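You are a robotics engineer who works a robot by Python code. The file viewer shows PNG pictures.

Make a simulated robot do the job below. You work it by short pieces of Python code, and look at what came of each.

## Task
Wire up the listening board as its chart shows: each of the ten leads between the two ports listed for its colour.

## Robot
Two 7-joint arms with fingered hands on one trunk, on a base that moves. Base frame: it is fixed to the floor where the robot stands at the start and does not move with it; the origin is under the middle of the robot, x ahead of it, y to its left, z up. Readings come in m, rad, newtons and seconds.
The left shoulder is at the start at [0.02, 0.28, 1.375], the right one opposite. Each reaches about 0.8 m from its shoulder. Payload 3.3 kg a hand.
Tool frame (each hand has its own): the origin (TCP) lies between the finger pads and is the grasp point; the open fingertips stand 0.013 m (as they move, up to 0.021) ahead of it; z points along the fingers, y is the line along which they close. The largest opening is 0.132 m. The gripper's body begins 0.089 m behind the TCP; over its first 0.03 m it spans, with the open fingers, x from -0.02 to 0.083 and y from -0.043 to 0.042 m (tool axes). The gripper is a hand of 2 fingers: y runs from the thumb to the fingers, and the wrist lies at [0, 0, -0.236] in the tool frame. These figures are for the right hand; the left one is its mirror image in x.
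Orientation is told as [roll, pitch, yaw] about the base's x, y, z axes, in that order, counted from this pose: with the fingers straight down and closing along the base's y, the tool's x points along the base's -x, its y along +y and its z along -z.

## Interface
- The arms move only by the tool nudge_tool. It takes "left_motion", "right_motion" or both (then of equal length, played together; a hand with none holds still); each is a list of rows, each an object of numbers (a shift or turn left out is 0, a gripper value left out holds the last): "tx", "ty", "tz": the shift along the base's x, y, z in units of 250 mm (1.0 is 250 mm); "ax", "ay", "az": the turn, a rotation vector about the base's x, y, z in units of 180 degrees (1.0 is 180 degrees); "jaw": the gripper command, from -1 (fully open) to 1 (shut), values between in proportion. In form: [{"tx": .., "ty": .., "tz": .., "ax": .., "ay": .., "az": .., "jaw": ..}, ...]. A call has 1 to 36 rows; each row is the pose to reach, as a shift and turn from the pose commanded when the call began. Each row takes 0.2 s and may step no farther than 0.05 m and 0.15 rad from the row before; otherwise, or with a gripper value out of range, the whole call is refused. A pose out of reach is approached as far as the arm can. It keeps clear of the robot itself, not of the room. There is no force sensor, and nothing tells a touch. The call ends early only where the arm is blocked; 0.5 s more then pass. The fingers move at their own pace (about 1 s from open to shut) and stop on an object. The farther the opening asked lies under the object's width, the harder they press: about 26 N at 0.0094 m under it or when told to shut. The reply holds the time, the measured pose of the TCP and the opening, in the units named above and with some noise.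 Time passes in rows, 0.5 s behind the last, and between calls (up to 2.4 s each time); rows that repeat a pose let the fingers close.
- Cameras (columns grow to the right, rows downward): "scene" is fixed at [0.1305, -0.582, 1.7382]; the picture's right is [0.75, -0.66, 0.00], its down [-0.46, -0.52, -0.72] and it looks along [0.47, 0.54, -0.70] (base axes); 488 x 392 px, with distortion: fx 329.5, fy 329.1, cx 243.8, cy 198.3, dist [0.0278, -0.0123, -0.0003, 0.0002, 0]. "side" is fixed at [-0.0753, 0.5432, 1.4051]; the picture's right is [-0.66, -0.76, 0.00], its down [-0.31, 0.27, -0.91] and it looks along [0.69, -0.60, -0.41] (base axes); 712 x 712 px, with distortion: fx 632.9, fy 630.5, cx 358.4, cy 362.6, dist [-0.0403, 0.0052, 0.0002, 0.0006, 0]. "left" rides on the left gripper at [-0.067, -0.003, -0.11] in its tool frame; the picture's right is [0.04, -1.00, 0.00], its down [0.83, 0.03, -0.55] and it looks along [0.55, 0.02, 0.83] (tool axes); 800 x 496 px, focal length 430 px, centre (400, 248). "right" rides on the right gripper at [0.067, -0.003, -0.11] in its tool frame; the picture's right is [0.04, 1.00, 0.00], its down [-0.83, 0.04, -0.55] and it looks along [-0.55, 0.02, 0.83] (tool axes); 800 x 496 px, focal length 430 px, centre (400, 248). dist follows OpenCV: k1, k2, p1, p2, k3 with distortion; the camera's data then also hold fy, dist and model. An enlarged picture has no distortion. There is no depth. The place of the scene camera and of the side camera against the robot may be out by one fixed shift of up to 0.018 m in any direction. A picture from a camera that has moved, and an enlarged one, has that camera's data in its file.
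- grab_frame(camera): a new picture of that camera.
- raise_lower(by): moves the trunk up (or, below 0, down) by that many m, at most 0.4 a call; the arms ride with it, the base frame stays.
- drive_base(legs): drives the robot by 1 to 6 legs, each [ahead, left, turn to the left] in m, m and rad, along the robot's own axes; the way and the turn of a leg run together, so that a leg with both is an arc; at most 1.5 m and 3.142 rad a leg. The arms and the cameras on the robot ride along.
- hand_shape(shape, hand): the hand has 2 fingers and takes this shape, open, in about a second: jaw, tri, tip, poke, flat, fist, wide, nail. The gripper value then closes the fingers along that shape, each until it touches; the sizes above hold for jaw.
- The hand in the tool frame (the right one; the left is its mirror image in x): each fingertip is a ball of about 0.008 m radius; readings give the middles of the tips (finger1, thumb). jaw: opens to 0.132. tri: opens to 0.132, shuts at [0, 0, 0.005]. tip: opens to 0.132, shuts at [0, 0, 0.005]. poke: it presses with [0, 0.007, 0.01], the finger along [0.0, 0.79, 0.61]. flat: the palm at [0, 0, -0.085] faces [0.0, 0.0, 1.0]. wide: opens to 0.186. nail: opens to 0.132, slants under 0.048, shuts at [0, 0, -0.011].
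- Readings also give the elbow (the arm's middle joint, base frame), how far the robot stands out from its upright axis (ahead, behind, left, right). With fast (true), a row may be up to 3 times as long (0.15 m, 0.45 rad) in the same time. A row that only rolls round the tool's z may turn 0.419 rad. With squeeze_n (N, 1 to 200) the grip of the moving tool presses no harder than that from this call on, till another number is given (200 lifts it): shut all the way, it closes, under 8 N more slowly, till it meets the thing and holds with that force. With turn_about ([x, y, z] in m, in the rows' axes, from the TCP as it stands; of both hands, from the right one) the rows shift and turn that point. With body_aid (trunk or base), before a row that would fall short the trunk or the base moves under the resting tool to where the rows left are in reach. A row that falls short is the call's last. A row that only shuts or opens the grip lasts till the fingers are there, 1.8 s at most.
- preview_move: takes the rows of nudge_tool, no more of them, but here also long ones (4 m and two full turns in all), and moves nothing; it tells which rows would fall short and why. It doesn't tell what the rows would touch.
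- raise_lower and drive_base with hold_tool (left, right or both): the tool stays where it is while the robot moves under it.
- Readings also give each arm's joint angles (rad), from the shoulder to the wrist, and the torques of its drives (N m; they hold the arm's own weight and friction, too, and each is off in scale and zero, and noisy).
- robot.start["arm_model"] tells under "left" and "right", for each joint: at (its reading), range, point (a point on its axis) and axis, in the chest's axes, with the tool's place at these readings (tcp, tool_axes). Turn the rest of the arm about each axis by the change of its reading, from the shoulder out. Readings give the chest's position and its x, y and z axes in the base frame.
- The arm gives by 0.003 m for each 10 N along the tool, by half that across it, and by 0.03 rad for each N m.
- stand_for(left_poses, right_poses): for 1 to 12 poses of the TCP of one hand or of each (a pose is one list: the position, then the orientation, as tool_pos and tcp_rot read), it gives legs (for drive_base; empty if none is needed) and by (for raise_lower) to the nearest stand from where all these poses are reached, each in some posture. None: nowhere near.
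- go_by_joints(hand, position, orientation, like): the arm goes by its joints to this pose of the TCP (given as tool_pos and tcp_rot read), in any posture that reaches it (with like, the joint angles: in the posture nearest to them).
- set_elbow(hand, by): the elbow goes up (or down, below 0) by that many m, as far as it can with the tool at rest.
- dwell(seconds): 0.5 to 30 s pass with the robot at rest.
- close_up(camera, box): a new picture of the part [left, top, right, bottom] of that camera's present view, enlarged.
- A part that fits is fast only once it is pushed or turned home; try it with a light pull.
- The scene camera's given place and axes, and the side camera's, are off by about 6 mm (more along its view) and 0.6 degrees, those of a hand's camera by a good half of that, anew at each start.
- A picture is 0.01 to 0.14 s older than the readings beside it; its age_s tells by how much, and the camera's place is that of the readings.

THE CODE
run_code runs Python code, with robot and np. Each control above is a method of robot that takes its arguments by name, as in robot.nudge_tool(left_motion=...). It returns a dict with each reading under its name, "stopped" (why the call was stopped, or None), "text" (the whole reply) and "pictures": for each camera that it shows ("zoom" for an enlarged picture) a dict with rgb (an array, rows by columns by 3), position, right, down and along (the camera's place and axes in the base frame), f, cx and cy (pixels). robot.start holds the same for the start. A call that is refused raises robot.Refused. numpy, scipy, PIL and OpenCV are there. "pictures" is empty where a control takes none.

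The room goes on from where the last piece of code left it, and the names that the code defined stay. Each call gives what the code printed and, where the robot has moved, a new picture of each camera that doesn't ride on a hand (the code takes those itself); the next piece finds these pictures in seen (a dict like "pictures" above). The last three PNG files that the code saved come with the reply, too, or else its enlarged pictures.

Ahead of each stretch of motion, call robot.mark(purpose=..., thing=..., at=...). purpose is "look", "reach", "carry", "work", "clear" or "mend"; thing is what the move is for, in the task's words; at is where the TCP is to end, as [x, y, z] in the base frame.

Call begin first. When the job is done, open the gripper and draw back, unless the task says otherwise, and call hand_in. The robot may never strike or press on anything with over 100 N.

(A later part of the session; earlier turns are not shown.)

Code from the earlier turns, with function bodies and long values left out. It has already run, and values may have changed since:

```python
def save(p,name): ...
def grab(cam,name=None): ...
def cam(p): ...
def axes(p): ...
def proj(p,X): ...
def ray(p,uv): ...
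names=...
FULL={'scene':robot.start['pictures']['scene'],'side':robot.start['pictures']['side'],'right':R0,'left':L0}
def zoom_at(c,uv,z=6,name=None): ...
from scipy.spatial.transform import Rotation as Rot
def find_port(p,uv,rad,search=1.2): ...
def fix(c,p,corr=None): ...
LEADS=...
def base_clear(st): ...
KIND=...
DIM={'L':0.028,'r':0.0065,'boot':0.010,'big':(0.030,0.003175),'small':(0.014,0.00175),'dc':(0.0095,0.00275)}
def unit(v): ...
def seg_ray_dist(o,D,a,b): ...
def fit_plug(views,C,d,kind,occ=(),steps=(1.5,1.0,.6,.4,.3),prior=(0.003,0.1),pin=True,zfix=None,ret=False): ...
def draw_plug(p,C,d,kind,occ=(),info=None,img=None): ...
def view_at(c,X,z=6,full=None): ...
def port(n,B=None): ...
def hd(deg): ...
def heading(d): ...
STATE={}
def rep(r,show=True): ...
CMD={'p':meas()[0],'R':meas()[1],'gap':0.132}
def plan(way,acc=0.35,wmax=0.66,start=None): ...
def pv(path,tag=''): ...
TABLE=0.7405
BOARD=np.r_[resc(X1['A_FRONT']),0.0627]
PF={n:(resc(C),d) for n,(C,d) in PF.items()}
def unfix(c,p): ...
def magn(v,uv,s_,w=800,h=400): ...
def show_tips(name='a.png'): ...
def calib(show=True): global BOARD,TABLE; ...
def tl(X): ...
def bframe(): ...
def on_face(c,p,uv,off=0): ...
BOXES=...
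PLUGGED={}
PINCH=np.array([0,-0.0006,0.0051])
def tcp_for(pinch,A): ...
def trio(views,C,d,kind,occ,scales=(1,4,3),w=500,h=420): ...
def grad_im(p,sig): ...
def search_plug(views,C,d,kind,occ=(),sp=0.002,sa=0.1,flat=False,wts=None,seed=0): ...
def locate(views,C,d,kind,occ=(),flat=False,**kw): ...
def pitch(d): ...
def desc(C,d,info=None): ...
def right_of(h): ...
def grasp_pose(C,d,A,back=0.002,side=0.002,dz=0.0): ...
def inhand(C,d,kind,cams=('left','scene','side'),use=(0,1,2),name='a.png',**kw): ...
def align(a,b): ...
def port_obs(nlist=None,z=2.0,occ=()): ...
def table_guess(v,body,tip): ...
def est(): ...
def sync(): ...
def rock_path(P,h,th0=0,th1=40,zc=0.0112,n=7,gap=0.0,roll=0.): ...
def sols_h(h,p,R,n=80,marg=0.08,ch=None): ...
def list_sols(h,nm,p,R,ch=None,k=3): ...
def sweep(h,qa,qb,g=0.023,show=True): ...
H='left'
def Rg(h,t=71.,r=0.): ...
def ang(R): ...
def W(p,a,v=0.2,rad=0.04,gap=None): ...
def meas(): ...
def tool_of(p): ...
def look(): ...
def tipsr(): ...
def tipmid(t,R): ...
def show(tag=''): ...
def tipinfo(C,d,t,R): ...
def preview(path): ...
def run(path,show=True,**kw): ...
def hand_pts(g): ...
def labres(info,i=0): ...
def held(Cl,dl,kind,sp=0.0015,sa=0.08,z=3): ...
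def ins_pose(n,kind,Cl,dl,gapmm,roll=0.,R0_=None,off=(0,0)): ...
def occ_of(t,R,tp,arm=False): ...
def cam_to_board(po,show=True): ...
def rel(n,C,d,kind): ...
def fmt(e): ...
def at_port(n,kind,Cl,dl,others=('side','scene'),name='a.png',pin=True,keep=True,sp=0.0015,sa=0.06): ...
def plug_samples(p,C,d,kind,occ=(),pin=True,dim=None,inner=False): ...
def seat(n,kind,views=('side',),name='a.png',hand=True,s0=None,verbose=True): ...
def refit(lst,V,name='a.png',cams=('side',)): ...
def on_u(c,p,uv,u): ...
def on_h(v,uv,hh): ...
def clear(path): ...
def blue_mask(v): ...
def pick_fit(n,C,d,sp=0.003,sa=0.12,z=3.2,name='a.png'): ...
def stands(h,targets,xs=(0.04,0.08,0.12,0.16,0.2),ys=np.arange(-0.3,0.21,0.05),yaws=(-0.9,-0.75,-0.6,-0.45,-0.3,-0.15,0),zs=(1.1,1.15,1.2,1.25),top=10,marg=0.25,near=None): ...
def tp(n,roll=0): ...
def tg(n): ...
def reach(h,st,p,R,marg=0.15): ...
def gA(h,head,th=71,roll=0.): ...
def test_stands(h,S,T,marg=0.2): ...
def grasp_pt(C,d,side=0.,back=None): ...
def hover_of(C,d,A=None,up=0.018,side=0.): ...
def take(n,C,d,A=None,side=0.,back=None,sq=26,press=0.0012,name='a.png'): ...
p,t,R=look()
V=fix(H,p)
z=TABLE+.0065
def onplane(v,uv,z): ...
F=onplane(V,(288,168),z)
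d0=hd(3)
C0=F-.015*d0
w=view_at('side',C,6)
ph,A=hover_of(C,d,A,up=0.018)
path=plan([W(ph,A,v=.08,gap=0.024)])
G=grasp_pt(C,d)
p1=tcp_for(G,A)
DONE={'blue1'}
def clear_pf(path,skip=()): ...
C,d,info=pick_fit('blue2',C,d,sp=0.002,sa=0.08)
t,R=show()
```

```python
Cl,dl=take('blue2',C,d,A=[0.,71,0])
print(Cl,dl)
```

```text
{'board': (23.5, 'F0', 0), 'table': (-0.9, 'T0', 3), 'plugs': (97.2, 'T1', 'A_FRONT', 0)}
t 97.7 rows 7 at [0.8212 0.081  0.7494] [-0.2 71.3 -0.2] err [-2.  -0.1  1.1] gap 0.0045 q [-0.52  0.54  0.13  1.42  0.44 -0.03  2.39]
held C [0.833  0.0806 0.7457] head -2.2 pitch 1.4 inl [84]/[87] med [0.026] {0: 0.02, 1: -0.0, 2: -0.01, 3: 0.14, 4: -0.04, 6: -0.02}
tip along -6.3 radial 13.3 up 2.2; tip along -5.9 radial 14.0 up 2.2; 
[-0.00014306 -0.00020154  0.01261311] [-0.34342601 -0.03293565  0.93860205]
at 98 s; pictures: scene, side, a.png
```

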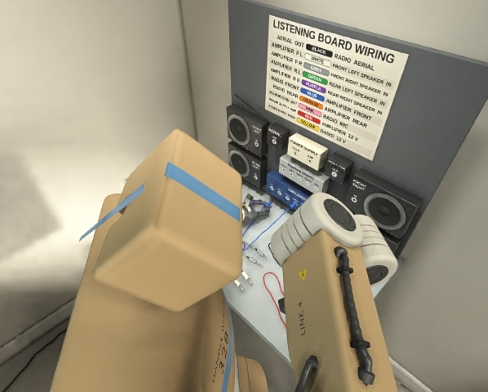

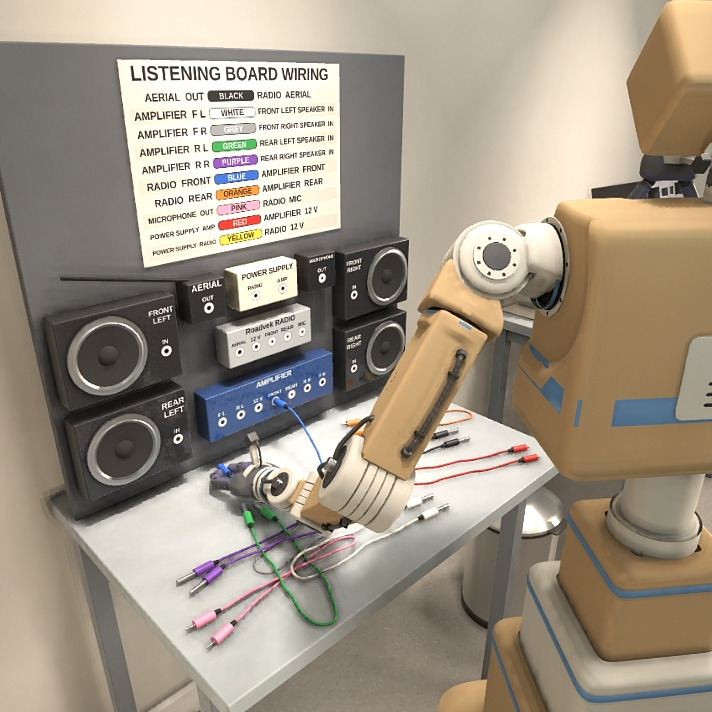

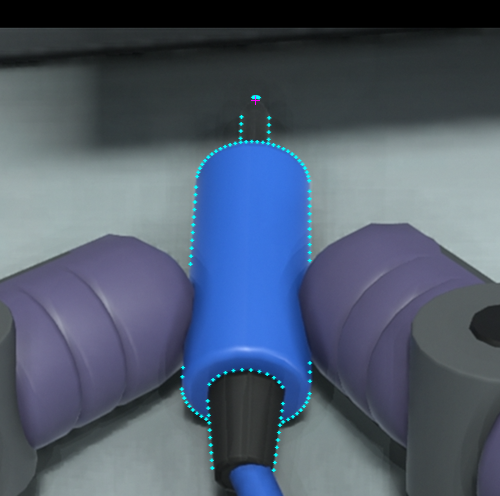

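```python
t,R=sync(); print(STATE['left_finger_gap'])
n='R_FRONT';kind='small'
pi,Ri=ins_pose(n,kind,Cl,dl,10); Ai=ang(Ri); print(pi,Ai)
b,M=bframe()
way=[W(t+[-.012,0,.014],ang(R),v=.05,rad=.01),W(t+[-.050,0,.05],Ai,v=.12,rad=.03),W(pi-.03*M[0]+.04*M[1]-[0,0,.035],Ai,v=.15,rad=.04),W(pi-.015*M[0],Ai,v=.08,rad=.012),W(pi,Ai,v=.04)]
path=plan(way); print(clear(path),clear_pf(path,['blue2'])); pv(path)
def pin_clear(path,Cl,dl,kind):
    b,M=bframe(); best=(999,)
    for i,(p,R,g) in enumerate(path):
        X=np.array([(p+R@(Cl+s*dl)-b)@M.T for s in (0.015,0.015+DIM[kind][0])]); r=np.array([.0065,DIM[kind][1]]); d=0.037-X[:,0]
        for u0,u1,w0,w1 in BOXES:
            d=np.minimum(d,np.linalg.norm(np.maximum(0,np.c_[-X[:,0],u0/1e3-X[:,1],X[:,1]-u1/1e3,w0/1e3-X[:,2],X[:,2]-w1/1e3]),axis=1))
        best=min(best,(round(float((d-r).min()*1000),1),i))
    return best
print(pin_clear(path,Cl,dl,kind))
```

```text
0.0045
[ 0.79562552 -0.05330921  0.97054493] [ 5.41237754 69.90347871  0.01806277]
{'board': (31.6, 'F0', 0), 'table': (6.1, 'T0', 0), 'plugs': (67.9, 'T0', 'A_FRONT', 7)} (20.8, 'palm', 'green2', 0)
 15 every row is in reach
(8.3, 14)
at 98 s; pictures: scene, side
```

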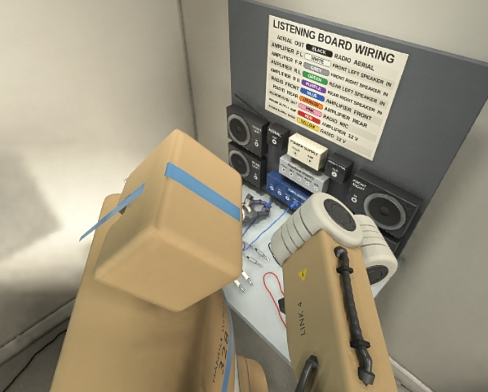

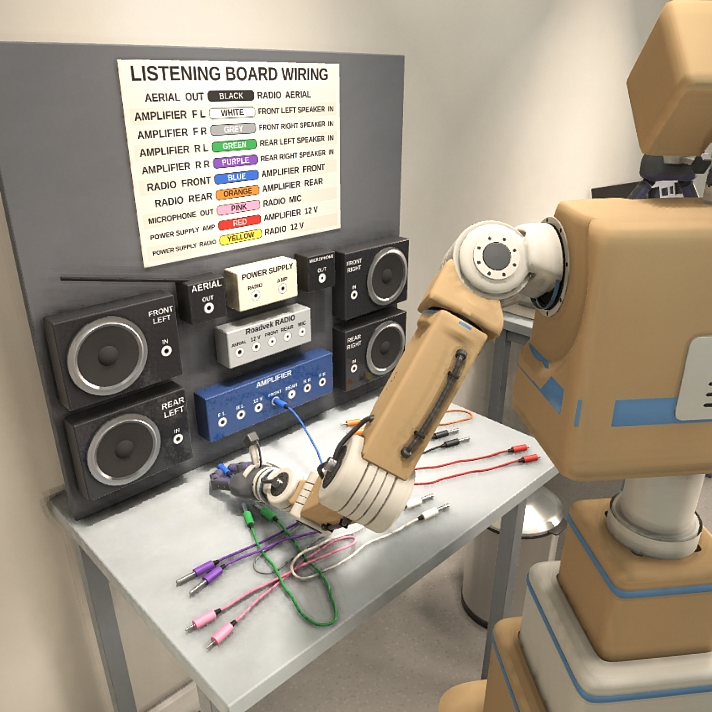

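```python
robot.mark(purpose='carry',thing='blue lead to RADIO FRONT',at=[float(x) for x in ins_pose(n,kind,Cl,dl,-14)[0]])
run(path)
C,d,t2,R2,e1=at_port(n,kind,Cl,dl)
```

```text
t 101.1 rows 15 at [ 0.7976 -0.0521  0.9674] [ 5.6 69.5  0.2] err [ 2.   1.2 -3.1] gap 0.0065 q [-0.18  0.1   0.15  2.45  0.93 -0.95  1.09]
ports ['A_12', 'R_AER', 'R_12', 'R_FRONT', 'R_REAR', 'R_MIC'] cam shift [ 0.1 -0.2 -0.1  0.6 -0.1 -0.4] rms 0.4
hand only: gap 8.3 left -0.62 up -4.21 yaw 0.5 pitch 0.5 [61] [63]
joint:     gap 10.4 left -0.69 up -3.22 yaw 0.6 pitch -2.1 [51, 23, 57] [53, 26, 90] [0.033, 0.07, 0.085]
tip along -4.9 radial 11.6 up 2.2; tip along -5.0 radial 12.1 up 2.2;
at 102 s; pictures: scene, side, a.png
```

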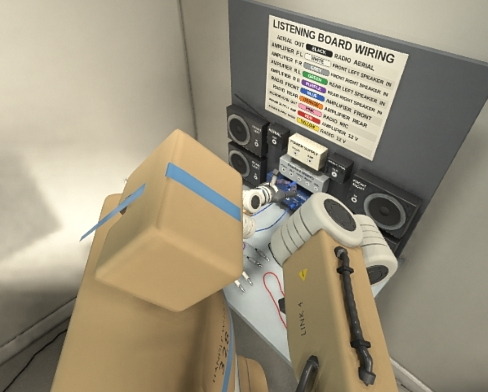

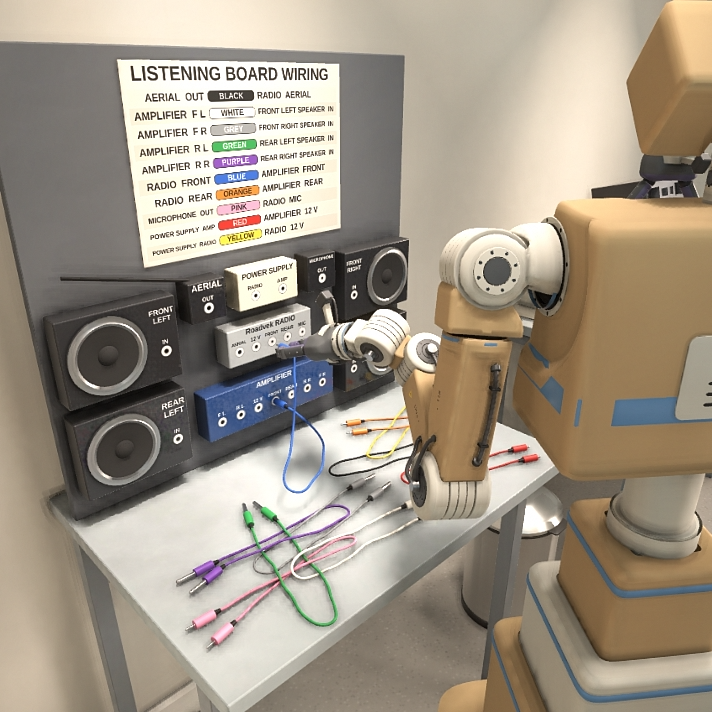

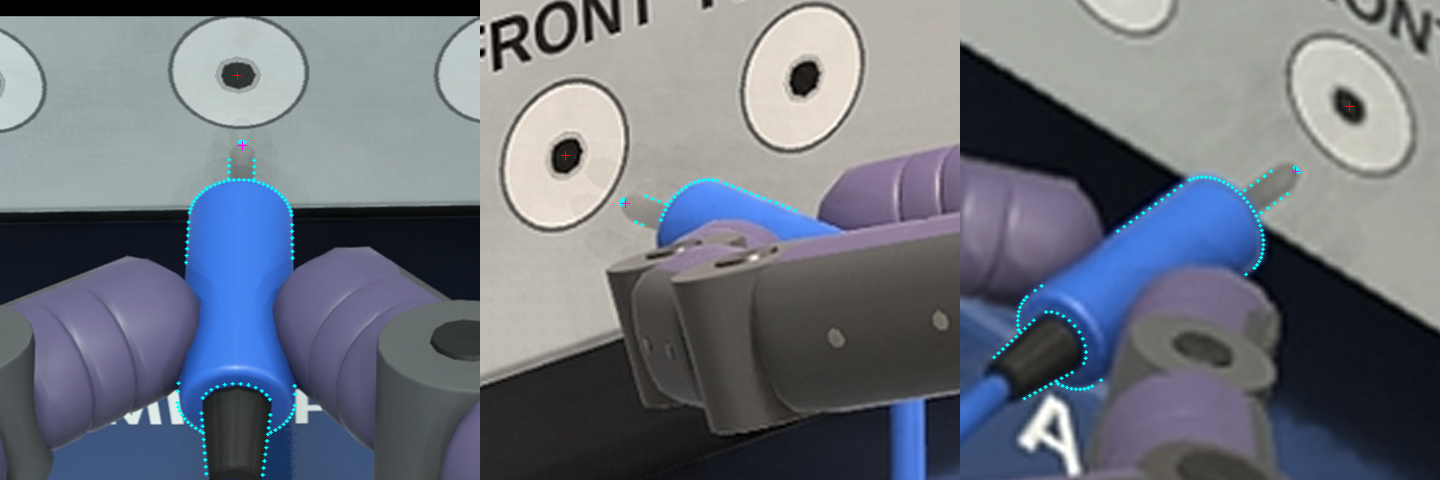

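```python
def port_obs(nlist=None,z=2.0,occ=()):
    """ports seen by the active hand's camera now: list of (raw cam, name, uv)"""
    out=[]; full=fix(H,FULL[H]); done=set(); cand=[]
    for n in (nlist or names):
        if n in PLUGGED: continue
        X=port(n); dep=(X-full['position'])@axes(full)[2]
        if dep<0.05: continue
        u=proj(full,X); rad=0.0095*full['f']/dep
        if not(rad*.6<u[0]<800-rad*.6 and rad*.6<u[1]<496-rad*.6): continue
        D=unit(X-full['position'])[None]
        if any(seg_ray_dist(full['position'],D,a,b)[0][0]<r_+0.001 for a,b,r_ in occ): continue
        cand.append(n)
    for n in cand:
        if n in done: continue
        raw=zoom_at(H,proj(full,port(n)),z); v=fix(H,raw)
        for m in cand:
            if m in done: continue
            u=proj(v,port(m)); rad=0.0095*v['f']/np.linalg.norm(port(m)-v['position'])
            if m!=n and not(rad*1.5<u[0]<800-rad*1.5 and rad*1.5<u[1]<496-rad*1.5): continue
            done.add(m); r=find_port(v,u,rad,0.6)
            if r is not None: out.append((cam(raw),m,r[0]))
    return out
p,t,R=look(); occ=occ_of(t,R,tipsr()); po=port_obs(occ=occ); mv,x=cam_to_board(po)
vh=mv(view_at(H,C+.005*d,2.7)); vs=view_at('side',C+.012*d,6); vc=view_at('scene',C+.012*d,6); occ=occ_of(t2,R2,tipsr(),True)
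for nm,vw in (('h',[vh]),('hs',[vh,vs]),('hc',[vh,vc]),('hsc',[vh,vs,vc])):
    for seed in (0,1):
        C1,d1=search_plug(vw,C,d,kind,occ,sp=0.0015,sa=0.08,seed=seed); C1,d1,info=fit_plug(vw,C1,d1,kind,occ,steps=(.5,.4,.3,.3)); print(nm,fmt(rel(n,C1,d1,kind)),info['inl'],info['n'],info['med'])
ims=[]
for w in (vh,vs,vc):
    sc=w['f']/np.linalg.norm(C1-w['position'])/1000; m=magn(w,proj(w,C1+.003*d1),8.5/sc,480,480); ims.append(draw_plug(m,C1,d1,kind,occ))
save(np.hstack(ims),'a.png')
```

```text
ports ['A_12', 'R_AER', 'R_12', 'R_FRONT', 'R_REAR', 'R_MIC'] cam shift [ 0.1 -0.1 -0.1  0.6  0.1 -0.7] rms 0.3
h gap 8.3 left -0.60 up -4.16 yaw 0.5 pitch 0.5 [56] [60] [0.023]
h gap 8.4 left -0.61 up -4.11 yaw 0.5 pitch 0.4 [61] [68] [0.025]
hs gap 10.2 left -0.67 up -3.45 yaw 0.7 pitch -2.4 [56, 18] [57, 30] [0.014, 0.058]
hs gap 10.2 left -0.66 up -3.46 yaw 0.8 pitch -2.4 [60, 20] [61, 33] [0.018, 0.066]
hc gap 10.3 left -0.64 up -3.36 yaw 0.8 pitch -2.5 [57, 53] [60, 67] [0.022, 0.062]
hc gap 10.3 left -0.65 up -3.37 yaw 0.8 pitch -2.5 [59, 52] [61, 72] [0.02, 0.068]
hsc gap 10.2 left -0.64 up -3.43 yaw 0.8 pitch -2.4 [58, 23, 57] [61, 31, 80] [0.034, 0.066, 0.074]
hsc gap 10.3 left -0.64 up -3.43 yaw 0.8 pitch -2.4 [60, 19, 56] [64, 32, 80] [0.024, 0.091, 0.08]
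at 102 s; pictures: a.png
```

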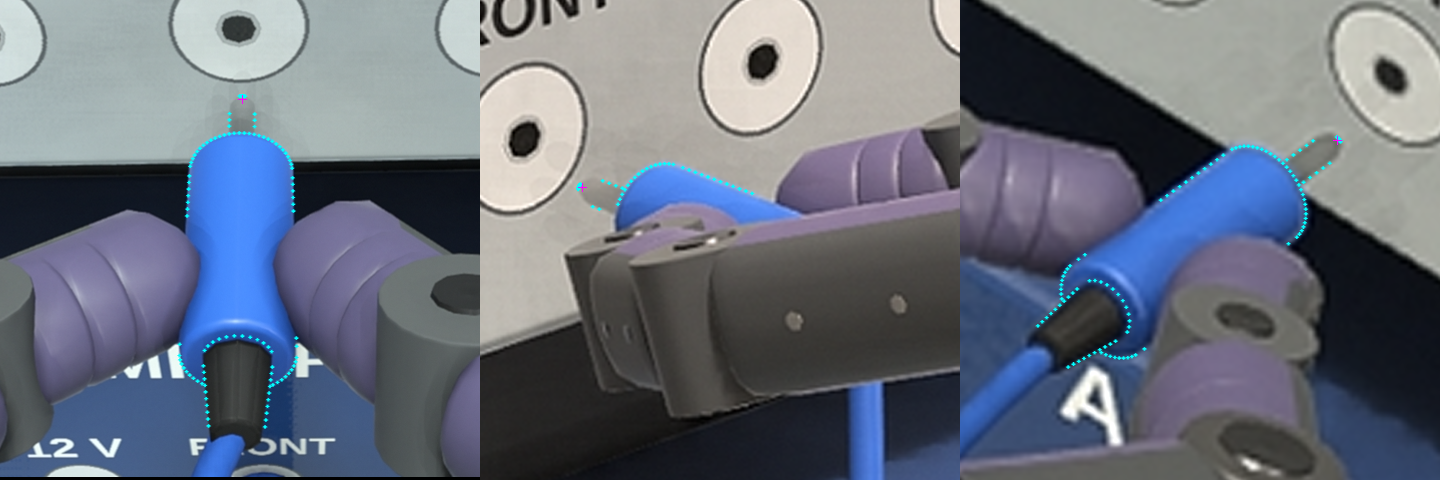

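```python
def adopt(C,d,t,R):
    CMD.update(p=t.copy(),R=R.copy()); return (C-t)@R,d@R
def to_gap(n,kind,Cl,dl,g,roll=None,v=.03,off=(0,0)):
    p,R=ins_pose(n,kind,Cl,dl,g,R0_=CMD['R'],off=off); path=plan([W(p,ang(R),v=v)]); print(clear(path)); run(path)
Cl,dl=adopt(C1,d1,t2,R2)
to_gap(n,kind,Cl,dl,2.5)
C,d,t2,R2,e1=at_port(n,kind,Cl,dl)
```

```text
{'board': (28.3, 'T0', 2), 'table': (219.4, 'T0', 0), 'plugs': (111.4, 'T0', 'A_FRONT', 0)}
t 103.5 rows 3 at [ 0.8046 -0.0512  0.9701] [ 4.5 71.9  0.1] err [-0.2  1.2  0.3] gap 0.0065 q [-0.26  0.2   0.14  2.41  0.84 -0.9   1.31]
ports ['A_12', 'A_REAR', 'R_AER', 'R_12', 'R_FRONT', 'R_REAR', 'R_MIC'] cam shift [-0.  -0.6  0.3  1.6  0.1 -0.5] rms 0.3
hand only: gap 0.8 left 0.31 up -0.60 yaw -0.5 pitch 2.9 [67] [68]
joint:     gap 2.6 left 0.31 up 0.18 yaw -0.2 pitch 0.8 [51, 41, 49] [54, 47, 91] [0.021, 0.034, 0.095]
tip along -5.2 radial 11.7 up 2.3; tip along -5.3 radial 12.0 up 2.3;
at 103 s; pictures: scene, side, a.png
```

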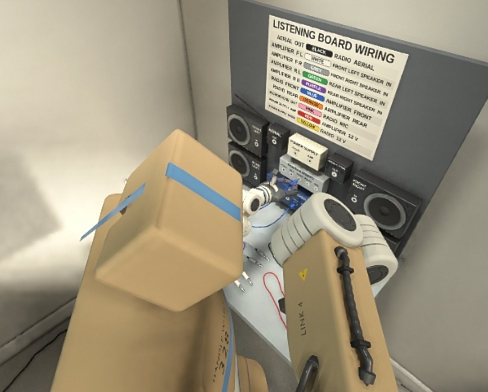

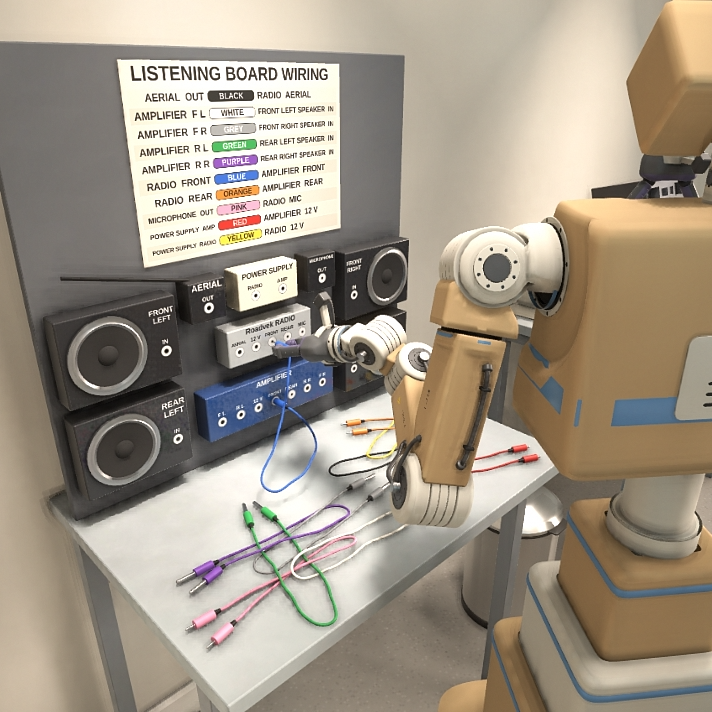

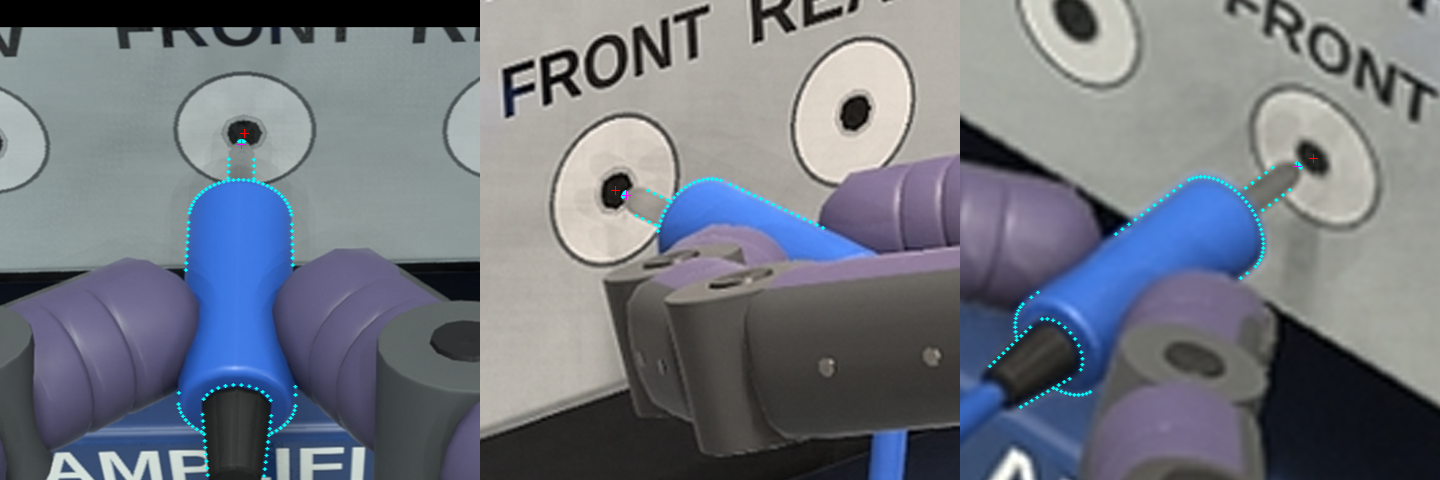

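```python
def push(n,kind,Cl,dl,extra=7.0,g0=0.0,v=.03):
    R0=CMD['R']; pa,Ra=ins_pose(n,kind,Cl,dl,g0,R0_=R0); pb,Rb=ins_pose(n,kind,Cl,dl,-(DIM[kind][0]*1000+extra),R0_=R0); A=ang(Ra)
    path=plan([W(pa,A,v=.012,rad=.001),W(pa+(pb-pa)*.2,A,v=.02,rad=.002),W(pb,A,v=v)]); print(clear(path)); run(path); return pb
Cl,dl=adopt(C,d,t2,R2)
robot.mark(purpose='work',thing='push blue plug into RADIO FRONT',at=[float(x) for x in ins_pose(n,kind,Cl,dl,-14)[0]])
push(n,kind,Cl,dl,7.0)
seat(n,kind,views=('side','scene')); t,R=show()
```

```text
{'board': (4.9, 'T0', 5), 'table': (220.7, 'T0', 0), 'plugs': (112.2, 'T0', 'A_FRONT', 0)}
t 105.1 rows 6 at [ 0.822  -0.0506  0.9702] [ 5.1 71.   0.1] err [-6.2  0.4  0.2] gap 0.0085 q [-0.19  0.26  0.14  2.35  0.84 -0.95  1.34]
R_FRONT stands out by mm [-0.4, -0.5, -0.4]
 pic [ 0.8225 -0.0516  0.9715] [ 5.1 71.2  0. ] err [-5.7 -0.6  1.6] tips [[11.2, 5.4], [-10.9, 3.7]]
at 106 s; pictures: scene, side, a.png
```

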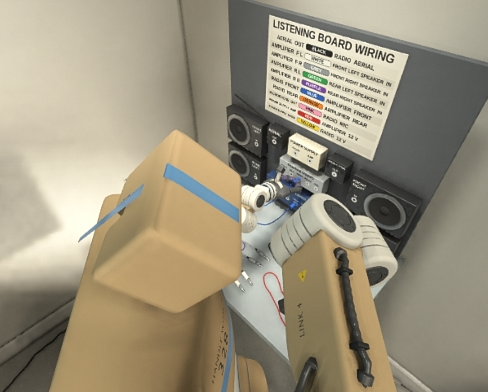

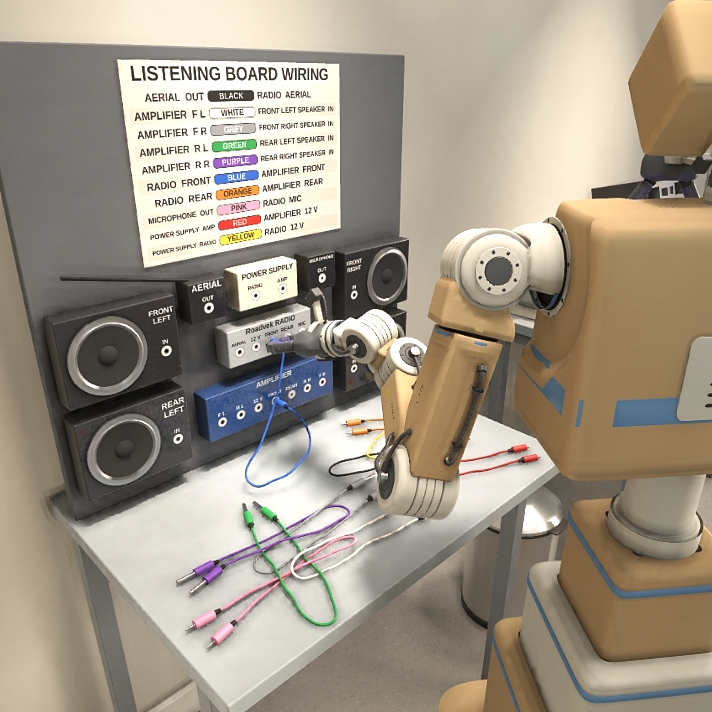

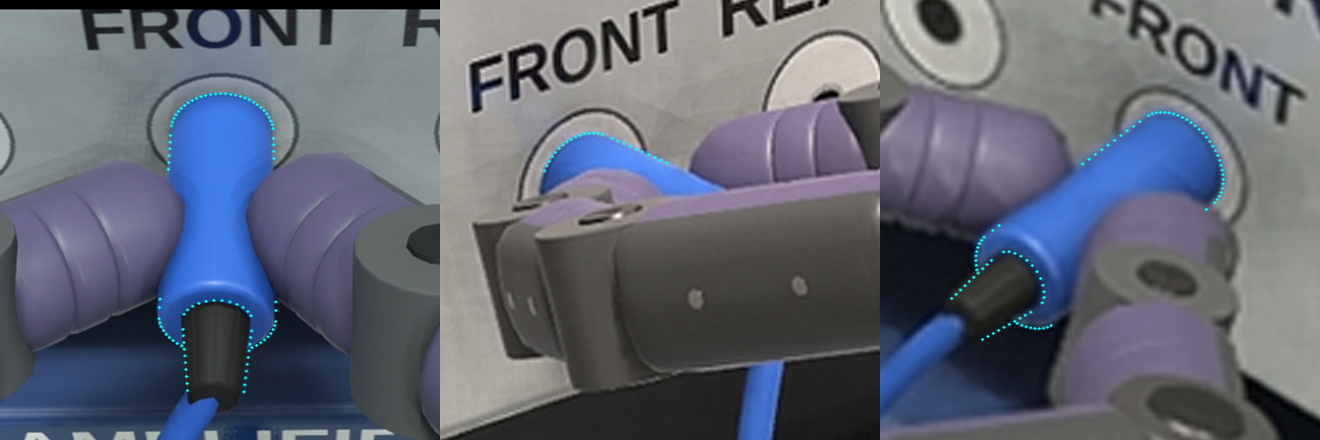

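```python
PLUGGED['R_FRONT']='blue'; DONE.add('blue2')
Cl0=np.array([0,-0.0003,0.0126]); 
def nom_in_hand():
    R=Rg(0,71,0); return (PINCH+(0.006*hd(0)-[0,0,.002])@R),hd(0)@R
def port_clear(h,n,plugged,rolls=(-30,-20,-10,0,10,20,30),gap=0.021):
    global H,PLUGGED
    H0,P0=H,PLUGGED; H=h; PLUGGED={m:'x' for m in plugged}; out=[]
    try:
        Cn,dn=nom_in_hand(); k=[KIND[c] for c,v in LEADS.items() if n in v][0]; b,M=bframe()
        for ro in rolls:
            Rr=Rot.from_rotvec(np.radians(ro)*M[0]).as_matrix()@Rg(np.degrees(BOARD[3]),71,0)
            p,R=ins_pose(n,k,Cn,dn,-DIM[k][0]*1000,R0_=Rr); c=clear([(p,R,0.013),(p,R,gap)]); out.append((ro,c.get('plugs',(99,))[:2]))
    finally: H,PLUGGED=H0,P0
    return out
print('A_12 both',port_clear('left','A_12',['A_FRONT','A_RL']))
print('A_12 right only',port_clear('left','A_12',['A_FRONT']))
print('R_12 right only',port_clear('left','R_12',['R_FRONT']))
print('A_FR left hand',port_clear('left','A_FR',['A_RR']))
```

```text
A_12 both [(-30, (-2.0, 'F1')), (-20, (-8.7, 'F1')), (-10, (-9.4, 'F1')), (0, (-4.4, 'F0')), (10, (-3.6, 'T1')), (20, (-4.8, 'T1')), (30, (-2.3, 'T1'))]
A_12 right only [(-30, (12.5, 'T0')), (-20, (8.5, 'T0')), (-10, (4.8, 'T0')), (0, (0.8, 'T1')), (10, (-3.6, 'T1')), (20, (-4.8, 'T1')), (30, (-2.3, 'T1'))]
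R_12 right only [(-30, (9.1, 'T0')), (-20, (5.3, 'T0')), (-10, (1.5, 'T0')), (0, (-1.5, 'T0')), (10, (-5.4, 'T0')), (20, (-6.1, 'T0')), (30, (-3.9, 'T1'))]
A_FR left hand [(-30, (-2.0, 'F1')), (-20, (-8.7, 'F1')), (-10, (-9.4, 'F1')), (0, (-4.4, 'F0')), (10, (-0.1, 'F0')), (20, (5.1, 'F0')), (30, (10.6, 'F0'))]
at 106 s; pictures: none, as the robot has not moved
```

```python
print(STATE['robot x, y, heading'],STATE['chest position'])
T=tg('green1')+tg('green2')+tp('A_RL')+tp('S_RL')+tg('white1')+tg('white2')+tp('A_FL')+tp('S_FL')
cur=STATE['robot x, y, heading']+[STATE['chest position'][2]]
test_stands('left',[cur,[0.10,-0.20,-0.5,1.18],[0.10,-0.20,-0.5,1.2],[0.12,-0.22,-0.615,1.2],[0.1,-0.21,-0.615,1.2]],T)
stands('left',T,zs=(1.15,1.2),yaws=(-0.75,-0.615,-0.45,-0.3))
V=view_at('side',np.array([0.58,0.09,TABLE]),2.6); save(V['rgb'],'a.png')
```

```text
[0.2009, -0.2793, -0.613] [0.2052, -0.2791, 1.2048]
[ 0.2009 -0.2793 -0.613   1.2048] ['S_FL', 'S_FL-']
[ 0.1  -0.2  -0.5   1.18] []
[ 0.1 -0.2 -0.5  1.2] []
[ 0.12  -0.22  -0.615  1.2  ] ['S_FL-']
[ 0.1   -0.21  -0.615  1.2  ] ['S_FL-']
[ 0.12 -0.25 -0.45  1.2 ] 0.1 []
[ 0.16 -0.3  -0.3   1.2 ] 0.12 []
[ 0.16 -0.25 -0.3   1.2 ] 0.12 []
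[ 0.12 -0.2  -0.45  1.2 ] 0.13 []
[ 0.08 -0.3  -0.45  1.2 ] 0.14 []
[ 0.08 -0.25 -0.45  1.2 ] 0.14 []
[ 0.12 -0.3  -0.3   1.2 ] 0.14 []
[ 0.12 -0.25 -0.3   1.2 ] 0.14 []
[ 0.16 -0.2  -0.3   1.2 ] 0.14 []
[ 0.08 -0.2  -0.62  1.2 ] 0.14 []
all reached: 83 centre [ 0.07 -0.13 -0.46  1.18]
at 106 s; pictures: a.png
```

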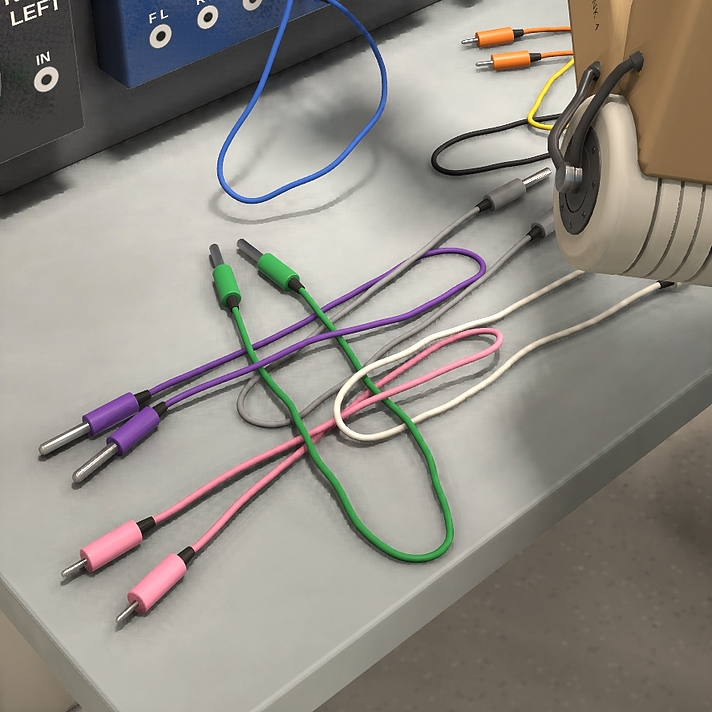

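```python
def onplane(v,uv,z=TABLE+.003):
    o,d=ray(v,uv); return o+d*(z-o[2])/d[2]
for nm,uv in (('a.png',(350,330)),('b.png',(350,410))):
    X=onplane(V,uv); w=view_at('side',X,9); save(w['rgb'],nm)
w=view_at('scene',onplane(V,(350,370)),6); save(w['rgb'],'c.png')
```

```text
at 106 s; pictures: a.png, b.png, c.png
```

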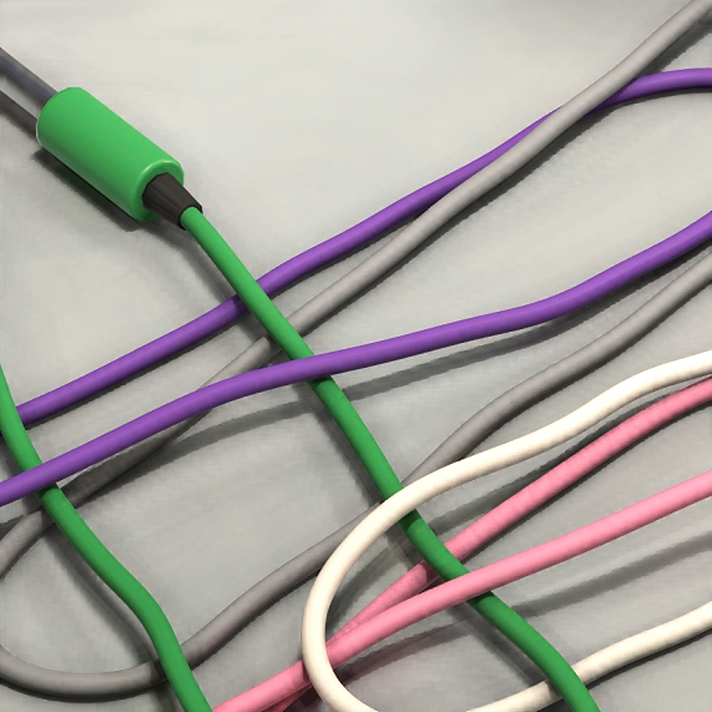

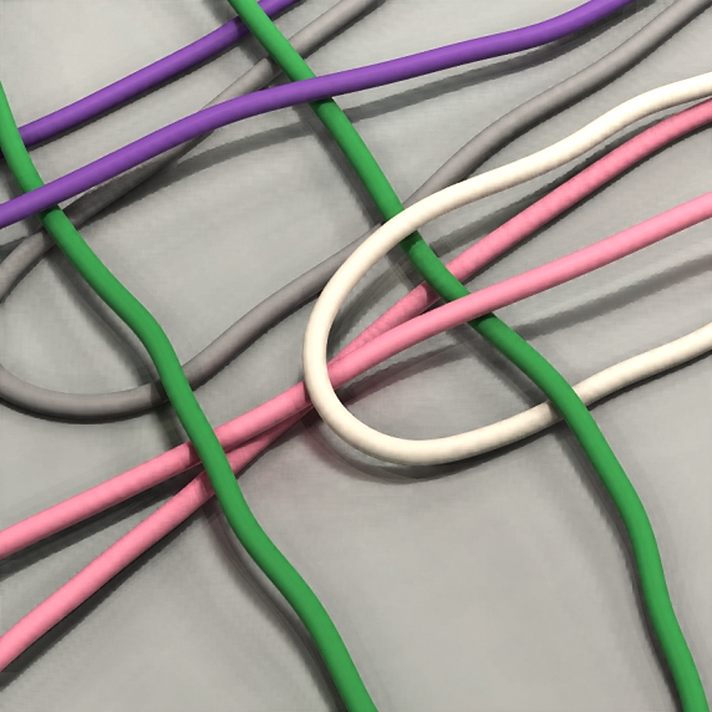

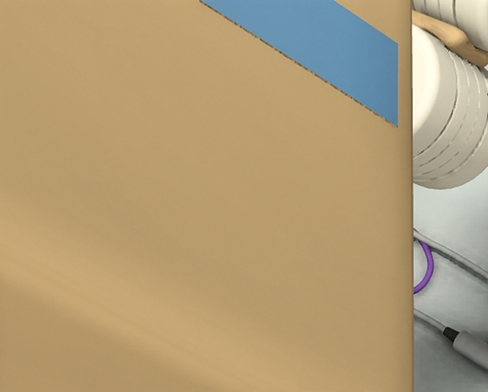

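```python
def release(up=0.018,back=0.040,side=0.,gap=0.021,more=(),go=True):
    b,M=bframe(); t,R=est(); A=ang(CMD['R']); lag=(CMD['p']-t)@M[0]; p0=CMD['p']-max(0,lag-0.0007)*M[0]
    path=[(p0,CMD['R'],0.0),(p0,CMD['R'],gap),(p0,CMD['R'],gap)]
    path+=plan([W(p0-.012*M[0]+[0,0,up*.35],A,v=.05,rad=.008),W(p0-back*M[0]+side*M[1]+[0,0,up],A,v=.1,rad=.02)]+list(more),start=dict(p=p0,R=CMD['R'],gap=gap))
    print('lag',round(lag*1000,1),clear(path[1:]))
    if go: run(path)
    return path
path=release(go=False); pv(path)
robot.mark(purpose='clear',thing='blue plug in RADIO FRONT',at=[float(x) for x in path[-1][0]])
run(path)
seat('R_FRONT','small',views=('side','scene'))
```

```text
lag 6.0 {'board': (10.1, 'T0', 0), 'table': (220.8, 'T0', 0), 'plugs': (3.5, 'F0', 'R_FRONT', 0)}
 7 left hand would fall short: row 7 (row 7: joint 4 at its end (1 is at the shoulder); short by 0.006 m and 0.0 rad; the last pose is in reach with the trunk moved by 0.05 m; with body_aid the robot looks for a place from which the rows are in reach)
t 108.4 rows 7 at [ 0.7889 -0.0531  0.9872] [ 5.  71.2  0.1] err [ 5.9  0.7 -0.8] gap 0.0231 q [-0.15 -0.05  0.26  2.52  0.78 -0.97  1.03]
R_FRONT stands out by mm [-0.4, -0.5, -0.4]
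at 108 s; pictures: scene, side, a.png
```

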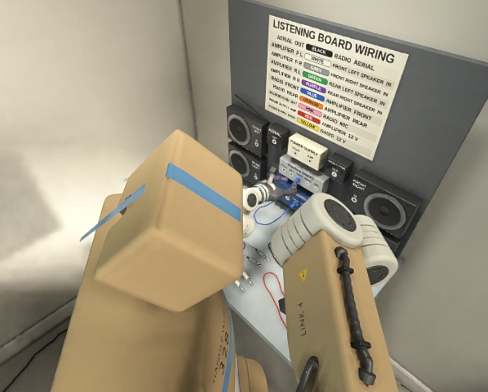

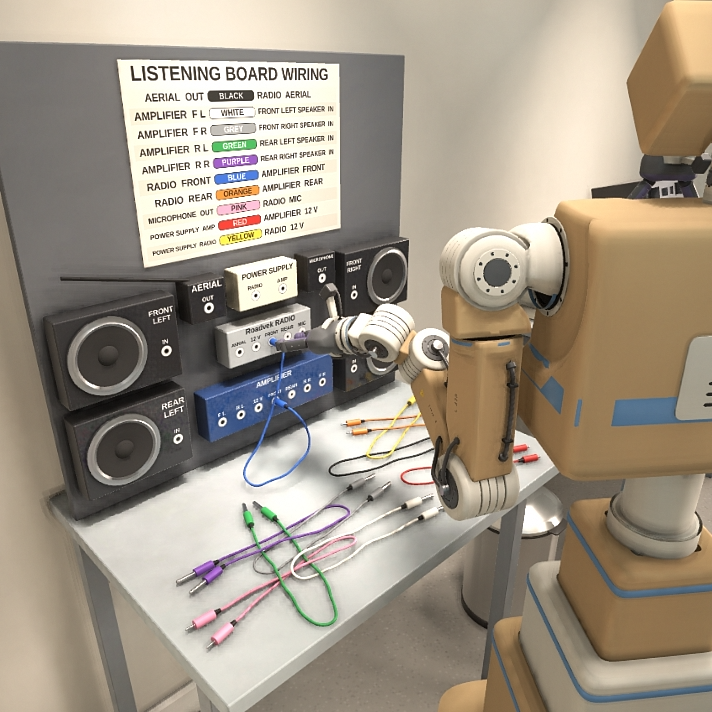

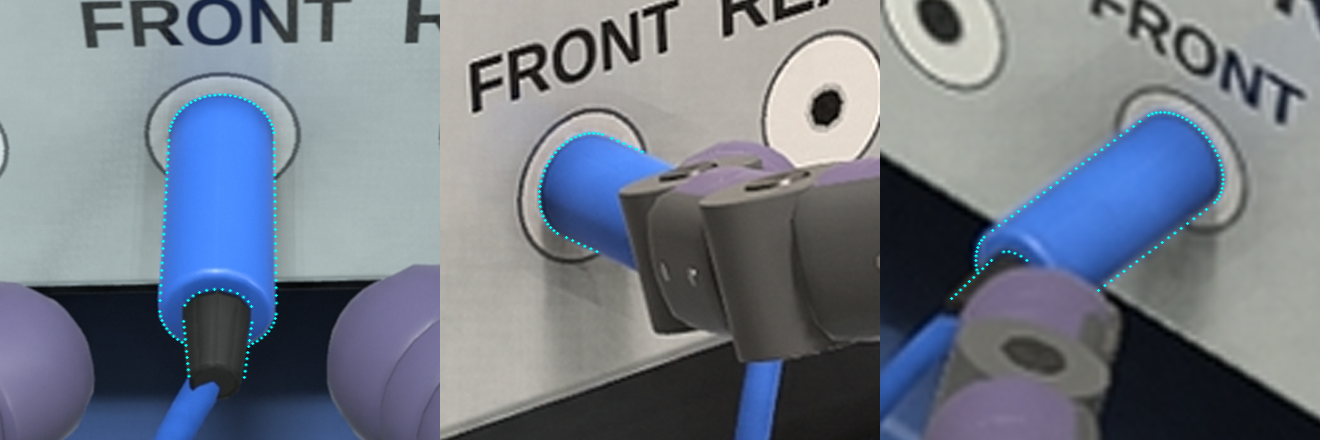

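```python
def leg_to(x,y,yaw,cur=None):
    c=cur or STATE['robot x, y, heading']; ph=yaw-c[2]; D=np.array([x-c[0],y-c[1]]); cs,sn=np.cos(c[2]),np.sin(c[2]); D=np.array([cs*D[0]+sn*D[1],-sn*D[0]+cs*D[1]])
    Vm=np.eye(2) if abs(ph)<1e-6 else np.array([[np.sin(ph)/ph,-(1-np.cos(ph))/ph],[(1-np.cos(ph))/ph,np.sin(ph)/ph]])
    u=np.linalg.solve(Vm,D); return [float(u[0]),float(u[1]),float(ph)]
def ride(leg,X,k=11,cur=None):
    """track of points X that ride on the base along the leg; and the stands"""
    c=cur or STATE['robot x, y, heading']; X=np.atleast_2d(X); out=[];S=[]; R0=Rot.from_euler('z',c[2]).as_matrix(); L=(X-[c[0],c[1],0])@R0
    for s in np.linspace(0,1,k):
        ph=leg[2]*s; Vm=np.eye(2) if abs(ph)<1e-9 else np.array([[np.sin(ph)/ph,-(1-np.cos(ph))/ph],[(1-np.cos(ph))/ph,np.sin(ph)/ph]])
        o=np.r_[c[:2],0]+R0@np.r_[Vm@np.array(leg[:2])*s,0]; out.append(L@Rot.from_euler('z',c[2]+ph).as_matrix().T+o); S.append([o[0],o[1],c[2]+ph,0])
    return np.array(out),np.array(S)
leg=leg_to(0.10,-0.20,-0.5); t,R=sync(); tr,S=ride(leg,[t,STATE['left_elbow'] if 'left_elbow' in STATE else t,STATE['right_tool_pos']],6); print(leg,tr.round(3)[[0,1,3,5]],base_clear(S).round(3)); print([k for k in STATE])
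```

```text
[-0.12771560751278183, 0.01399181893715157, 0.11299999999999999] [[[ 0.788 -0.054  0.987]
  [ 0.357 -0.053  0.915]
  [ 0.378 -0.497  1.182]]

 [[ 0.764 -0.024  0.987]
  [ 0.332 -0.033  0.915]
  [ 0.364 -0.476  1.182]]

 [[ 0.712  0.035  0.987]
  [ 0.282  0.006  0.915]
  [ 0.333 -0.435  1.182]]

 [[ 0.658  0.09   0.987]
  [ 0.229  0.042  0.915]
  [ 0.301 -0.396  1.182]]] [0.043 0.07  0.097 0.123 0.149 0.175]
['stopped', 'clock', 'left_tool_pos', 'left_tcp_rot', 'left_finger_gap', 'left_shape', 'left_fingertips', 'left_joint angles', 'left_joint torques', 'left_elbow', 'right_tool_pos', 'right_tcp_rot', 'right_finger_gap', 'right_shape', 'right_fingertips', 'right_joint angles', 'right_joint torques', 'right_elbow', 'trunk travel left (down, up)', 'robot x, y, heading', 'stands out', 'chest position', 'chest axes', "left joints allow a turn about the tool's z of", 'left hand out of reach, approached as far as the arm can']
at 108 s; pictures: none, as the robot has not moved
```

```python
robot.mark(purpose='reach',thing='green lead, first plug',at=[0.664,0.127,0.749])
r=rep(robot.drive_base(legs=[leg])); print(STATE['robot x, y, heading'],STATE['chest position'])
t,R=sync(); print(t,ang(R))
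for c in ('side','scene'): FULL[c]=grab(c)
ims=[]
for n in ('green1','green2'):
    C,d=PF[n]; vw=[view_at('side',C,6)]; C,d,info=locate(vw,C,d,'big',flat=True,sp=0.001,sa=0.04); PF[n]=(C,d); print(n,desc(C,d,info)); ims.append(trio(vw,C,d,'big',(),(1.3,),300,260))
save(np.hstack(ims),'b.png'); save(FULL['left']['rgb'],'a.png')
```

```text
t 110.3 stop None L [0.6595, 0.0884, 0.9866] [0.007, -1.245, 0.186] gap 0.0231 q [-0.155, -0.045, 0.258, 2.513, 0.782, -0.967, 1.033]
[0.1037, -0.1967, -0.501] [0.1052, -0.198, 1.2049]
[0.65911519 0.08846437 0.98673209] [11.00963874 71.25361621  0.2246145 ]
green1 C [0.6697 0.0885 0.7459] head 2.9 pitch 0.5 inl [131]/[155] med [0.029]
green2 C [0.6795 0.1216 0.7459] head -20.0 pitch 0.4 inl [106]/[137] med [0.042]
at 110 s; pictures: scene, side, b.png, a.png
```

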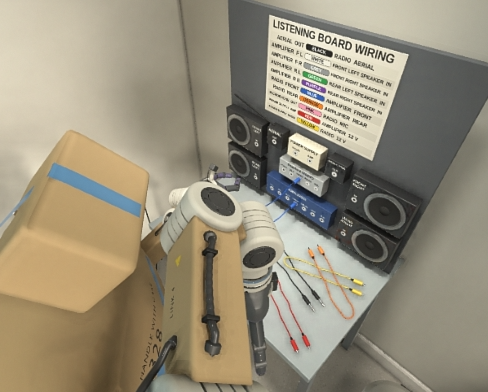

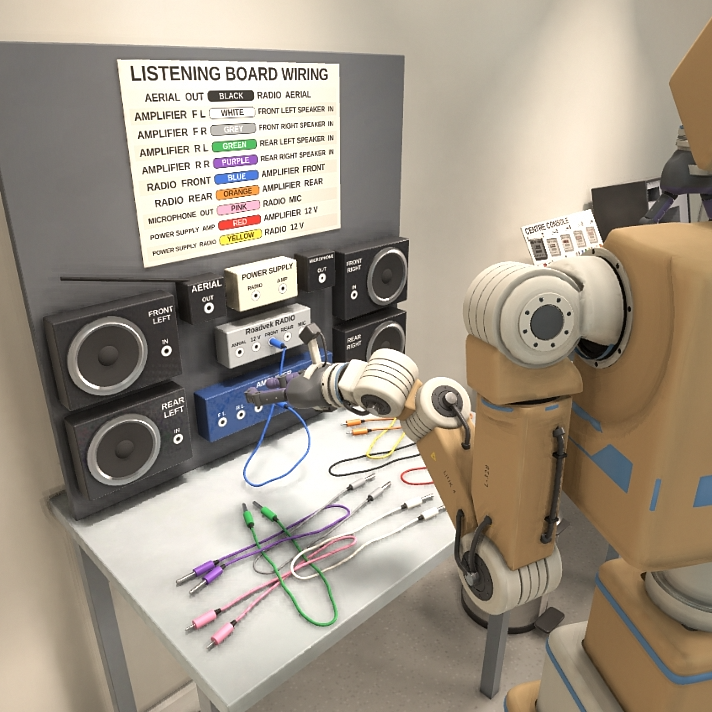

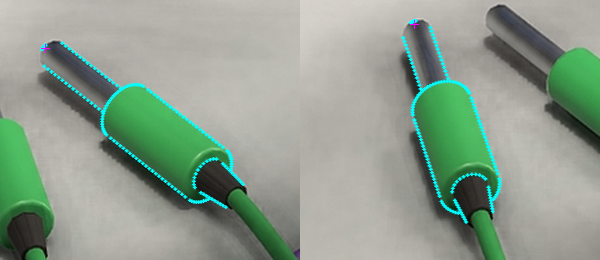

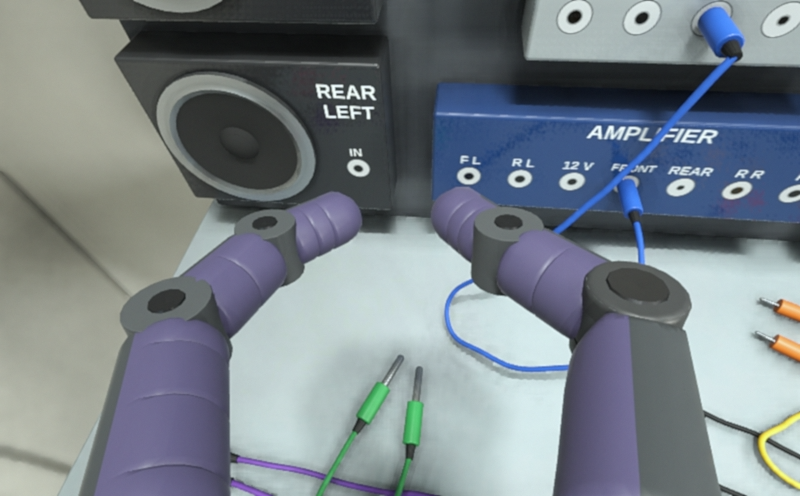

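```python
p,t,R=look(); po=port_obs(occ=occ_of(t,R,tipsr())); mv,x=cam_to_board(po)
n='green2'; C,d=PF[n]; A=[heading(d),71,0]
for sd in (0,0.0015,0.003):
  for g in (0.021,0.023):
    p1=tcp_for(grasp_pt(C,d,sd),A); print(sd,g,clear_pf([(p1,Rg(*A),g)],[n]))
ph,A=hover_of(C,d,A,side=0.001); t,R=sync()
path=plan([W(ph+[-.005,0,.05],A,v=.2,rad=.04,gap=0.021),W(ph,A,v=.08)]); print(clear(path),clear_pf(path,[n])); pv(path)
```

```text
ports ['A_FL', 'A_RL', 'A_12', 'S_RL', 'A_REAR', 'A_RR', 'R_AER', 'R_12', 'R_REAR'] cam shift [ 1.   0.  -0.8 -0.8 -0.2  0.6] rms 0.2
0 0.021 (2.5, 'T0', 'green1', 0)
0 0.023 (1.9, 'T0', 'green1', 0)
0.0015 0.021 (3.7, 'T0', 'green1', 0)
0.0015 0.023 (3.1, 'T0', 'green1', 0)
0.003 0.021 (4.8, 'T1', 'green1', 0)
0.003 0.023 (4.4, 'T1', 'green1', 0)
{'board': (148.4, 'F0', 9), 'table': (18.3, 'T0', 9), 'plugs': (175.4, 'T0', 'R_FRONT', 0)} (14.2, 'T0', 'green1', 9)
 10 every row is in reach
at 110 s; pictures: scene, side, 582_zoom.png, 583_zoom.png, 584_zoom.png
```

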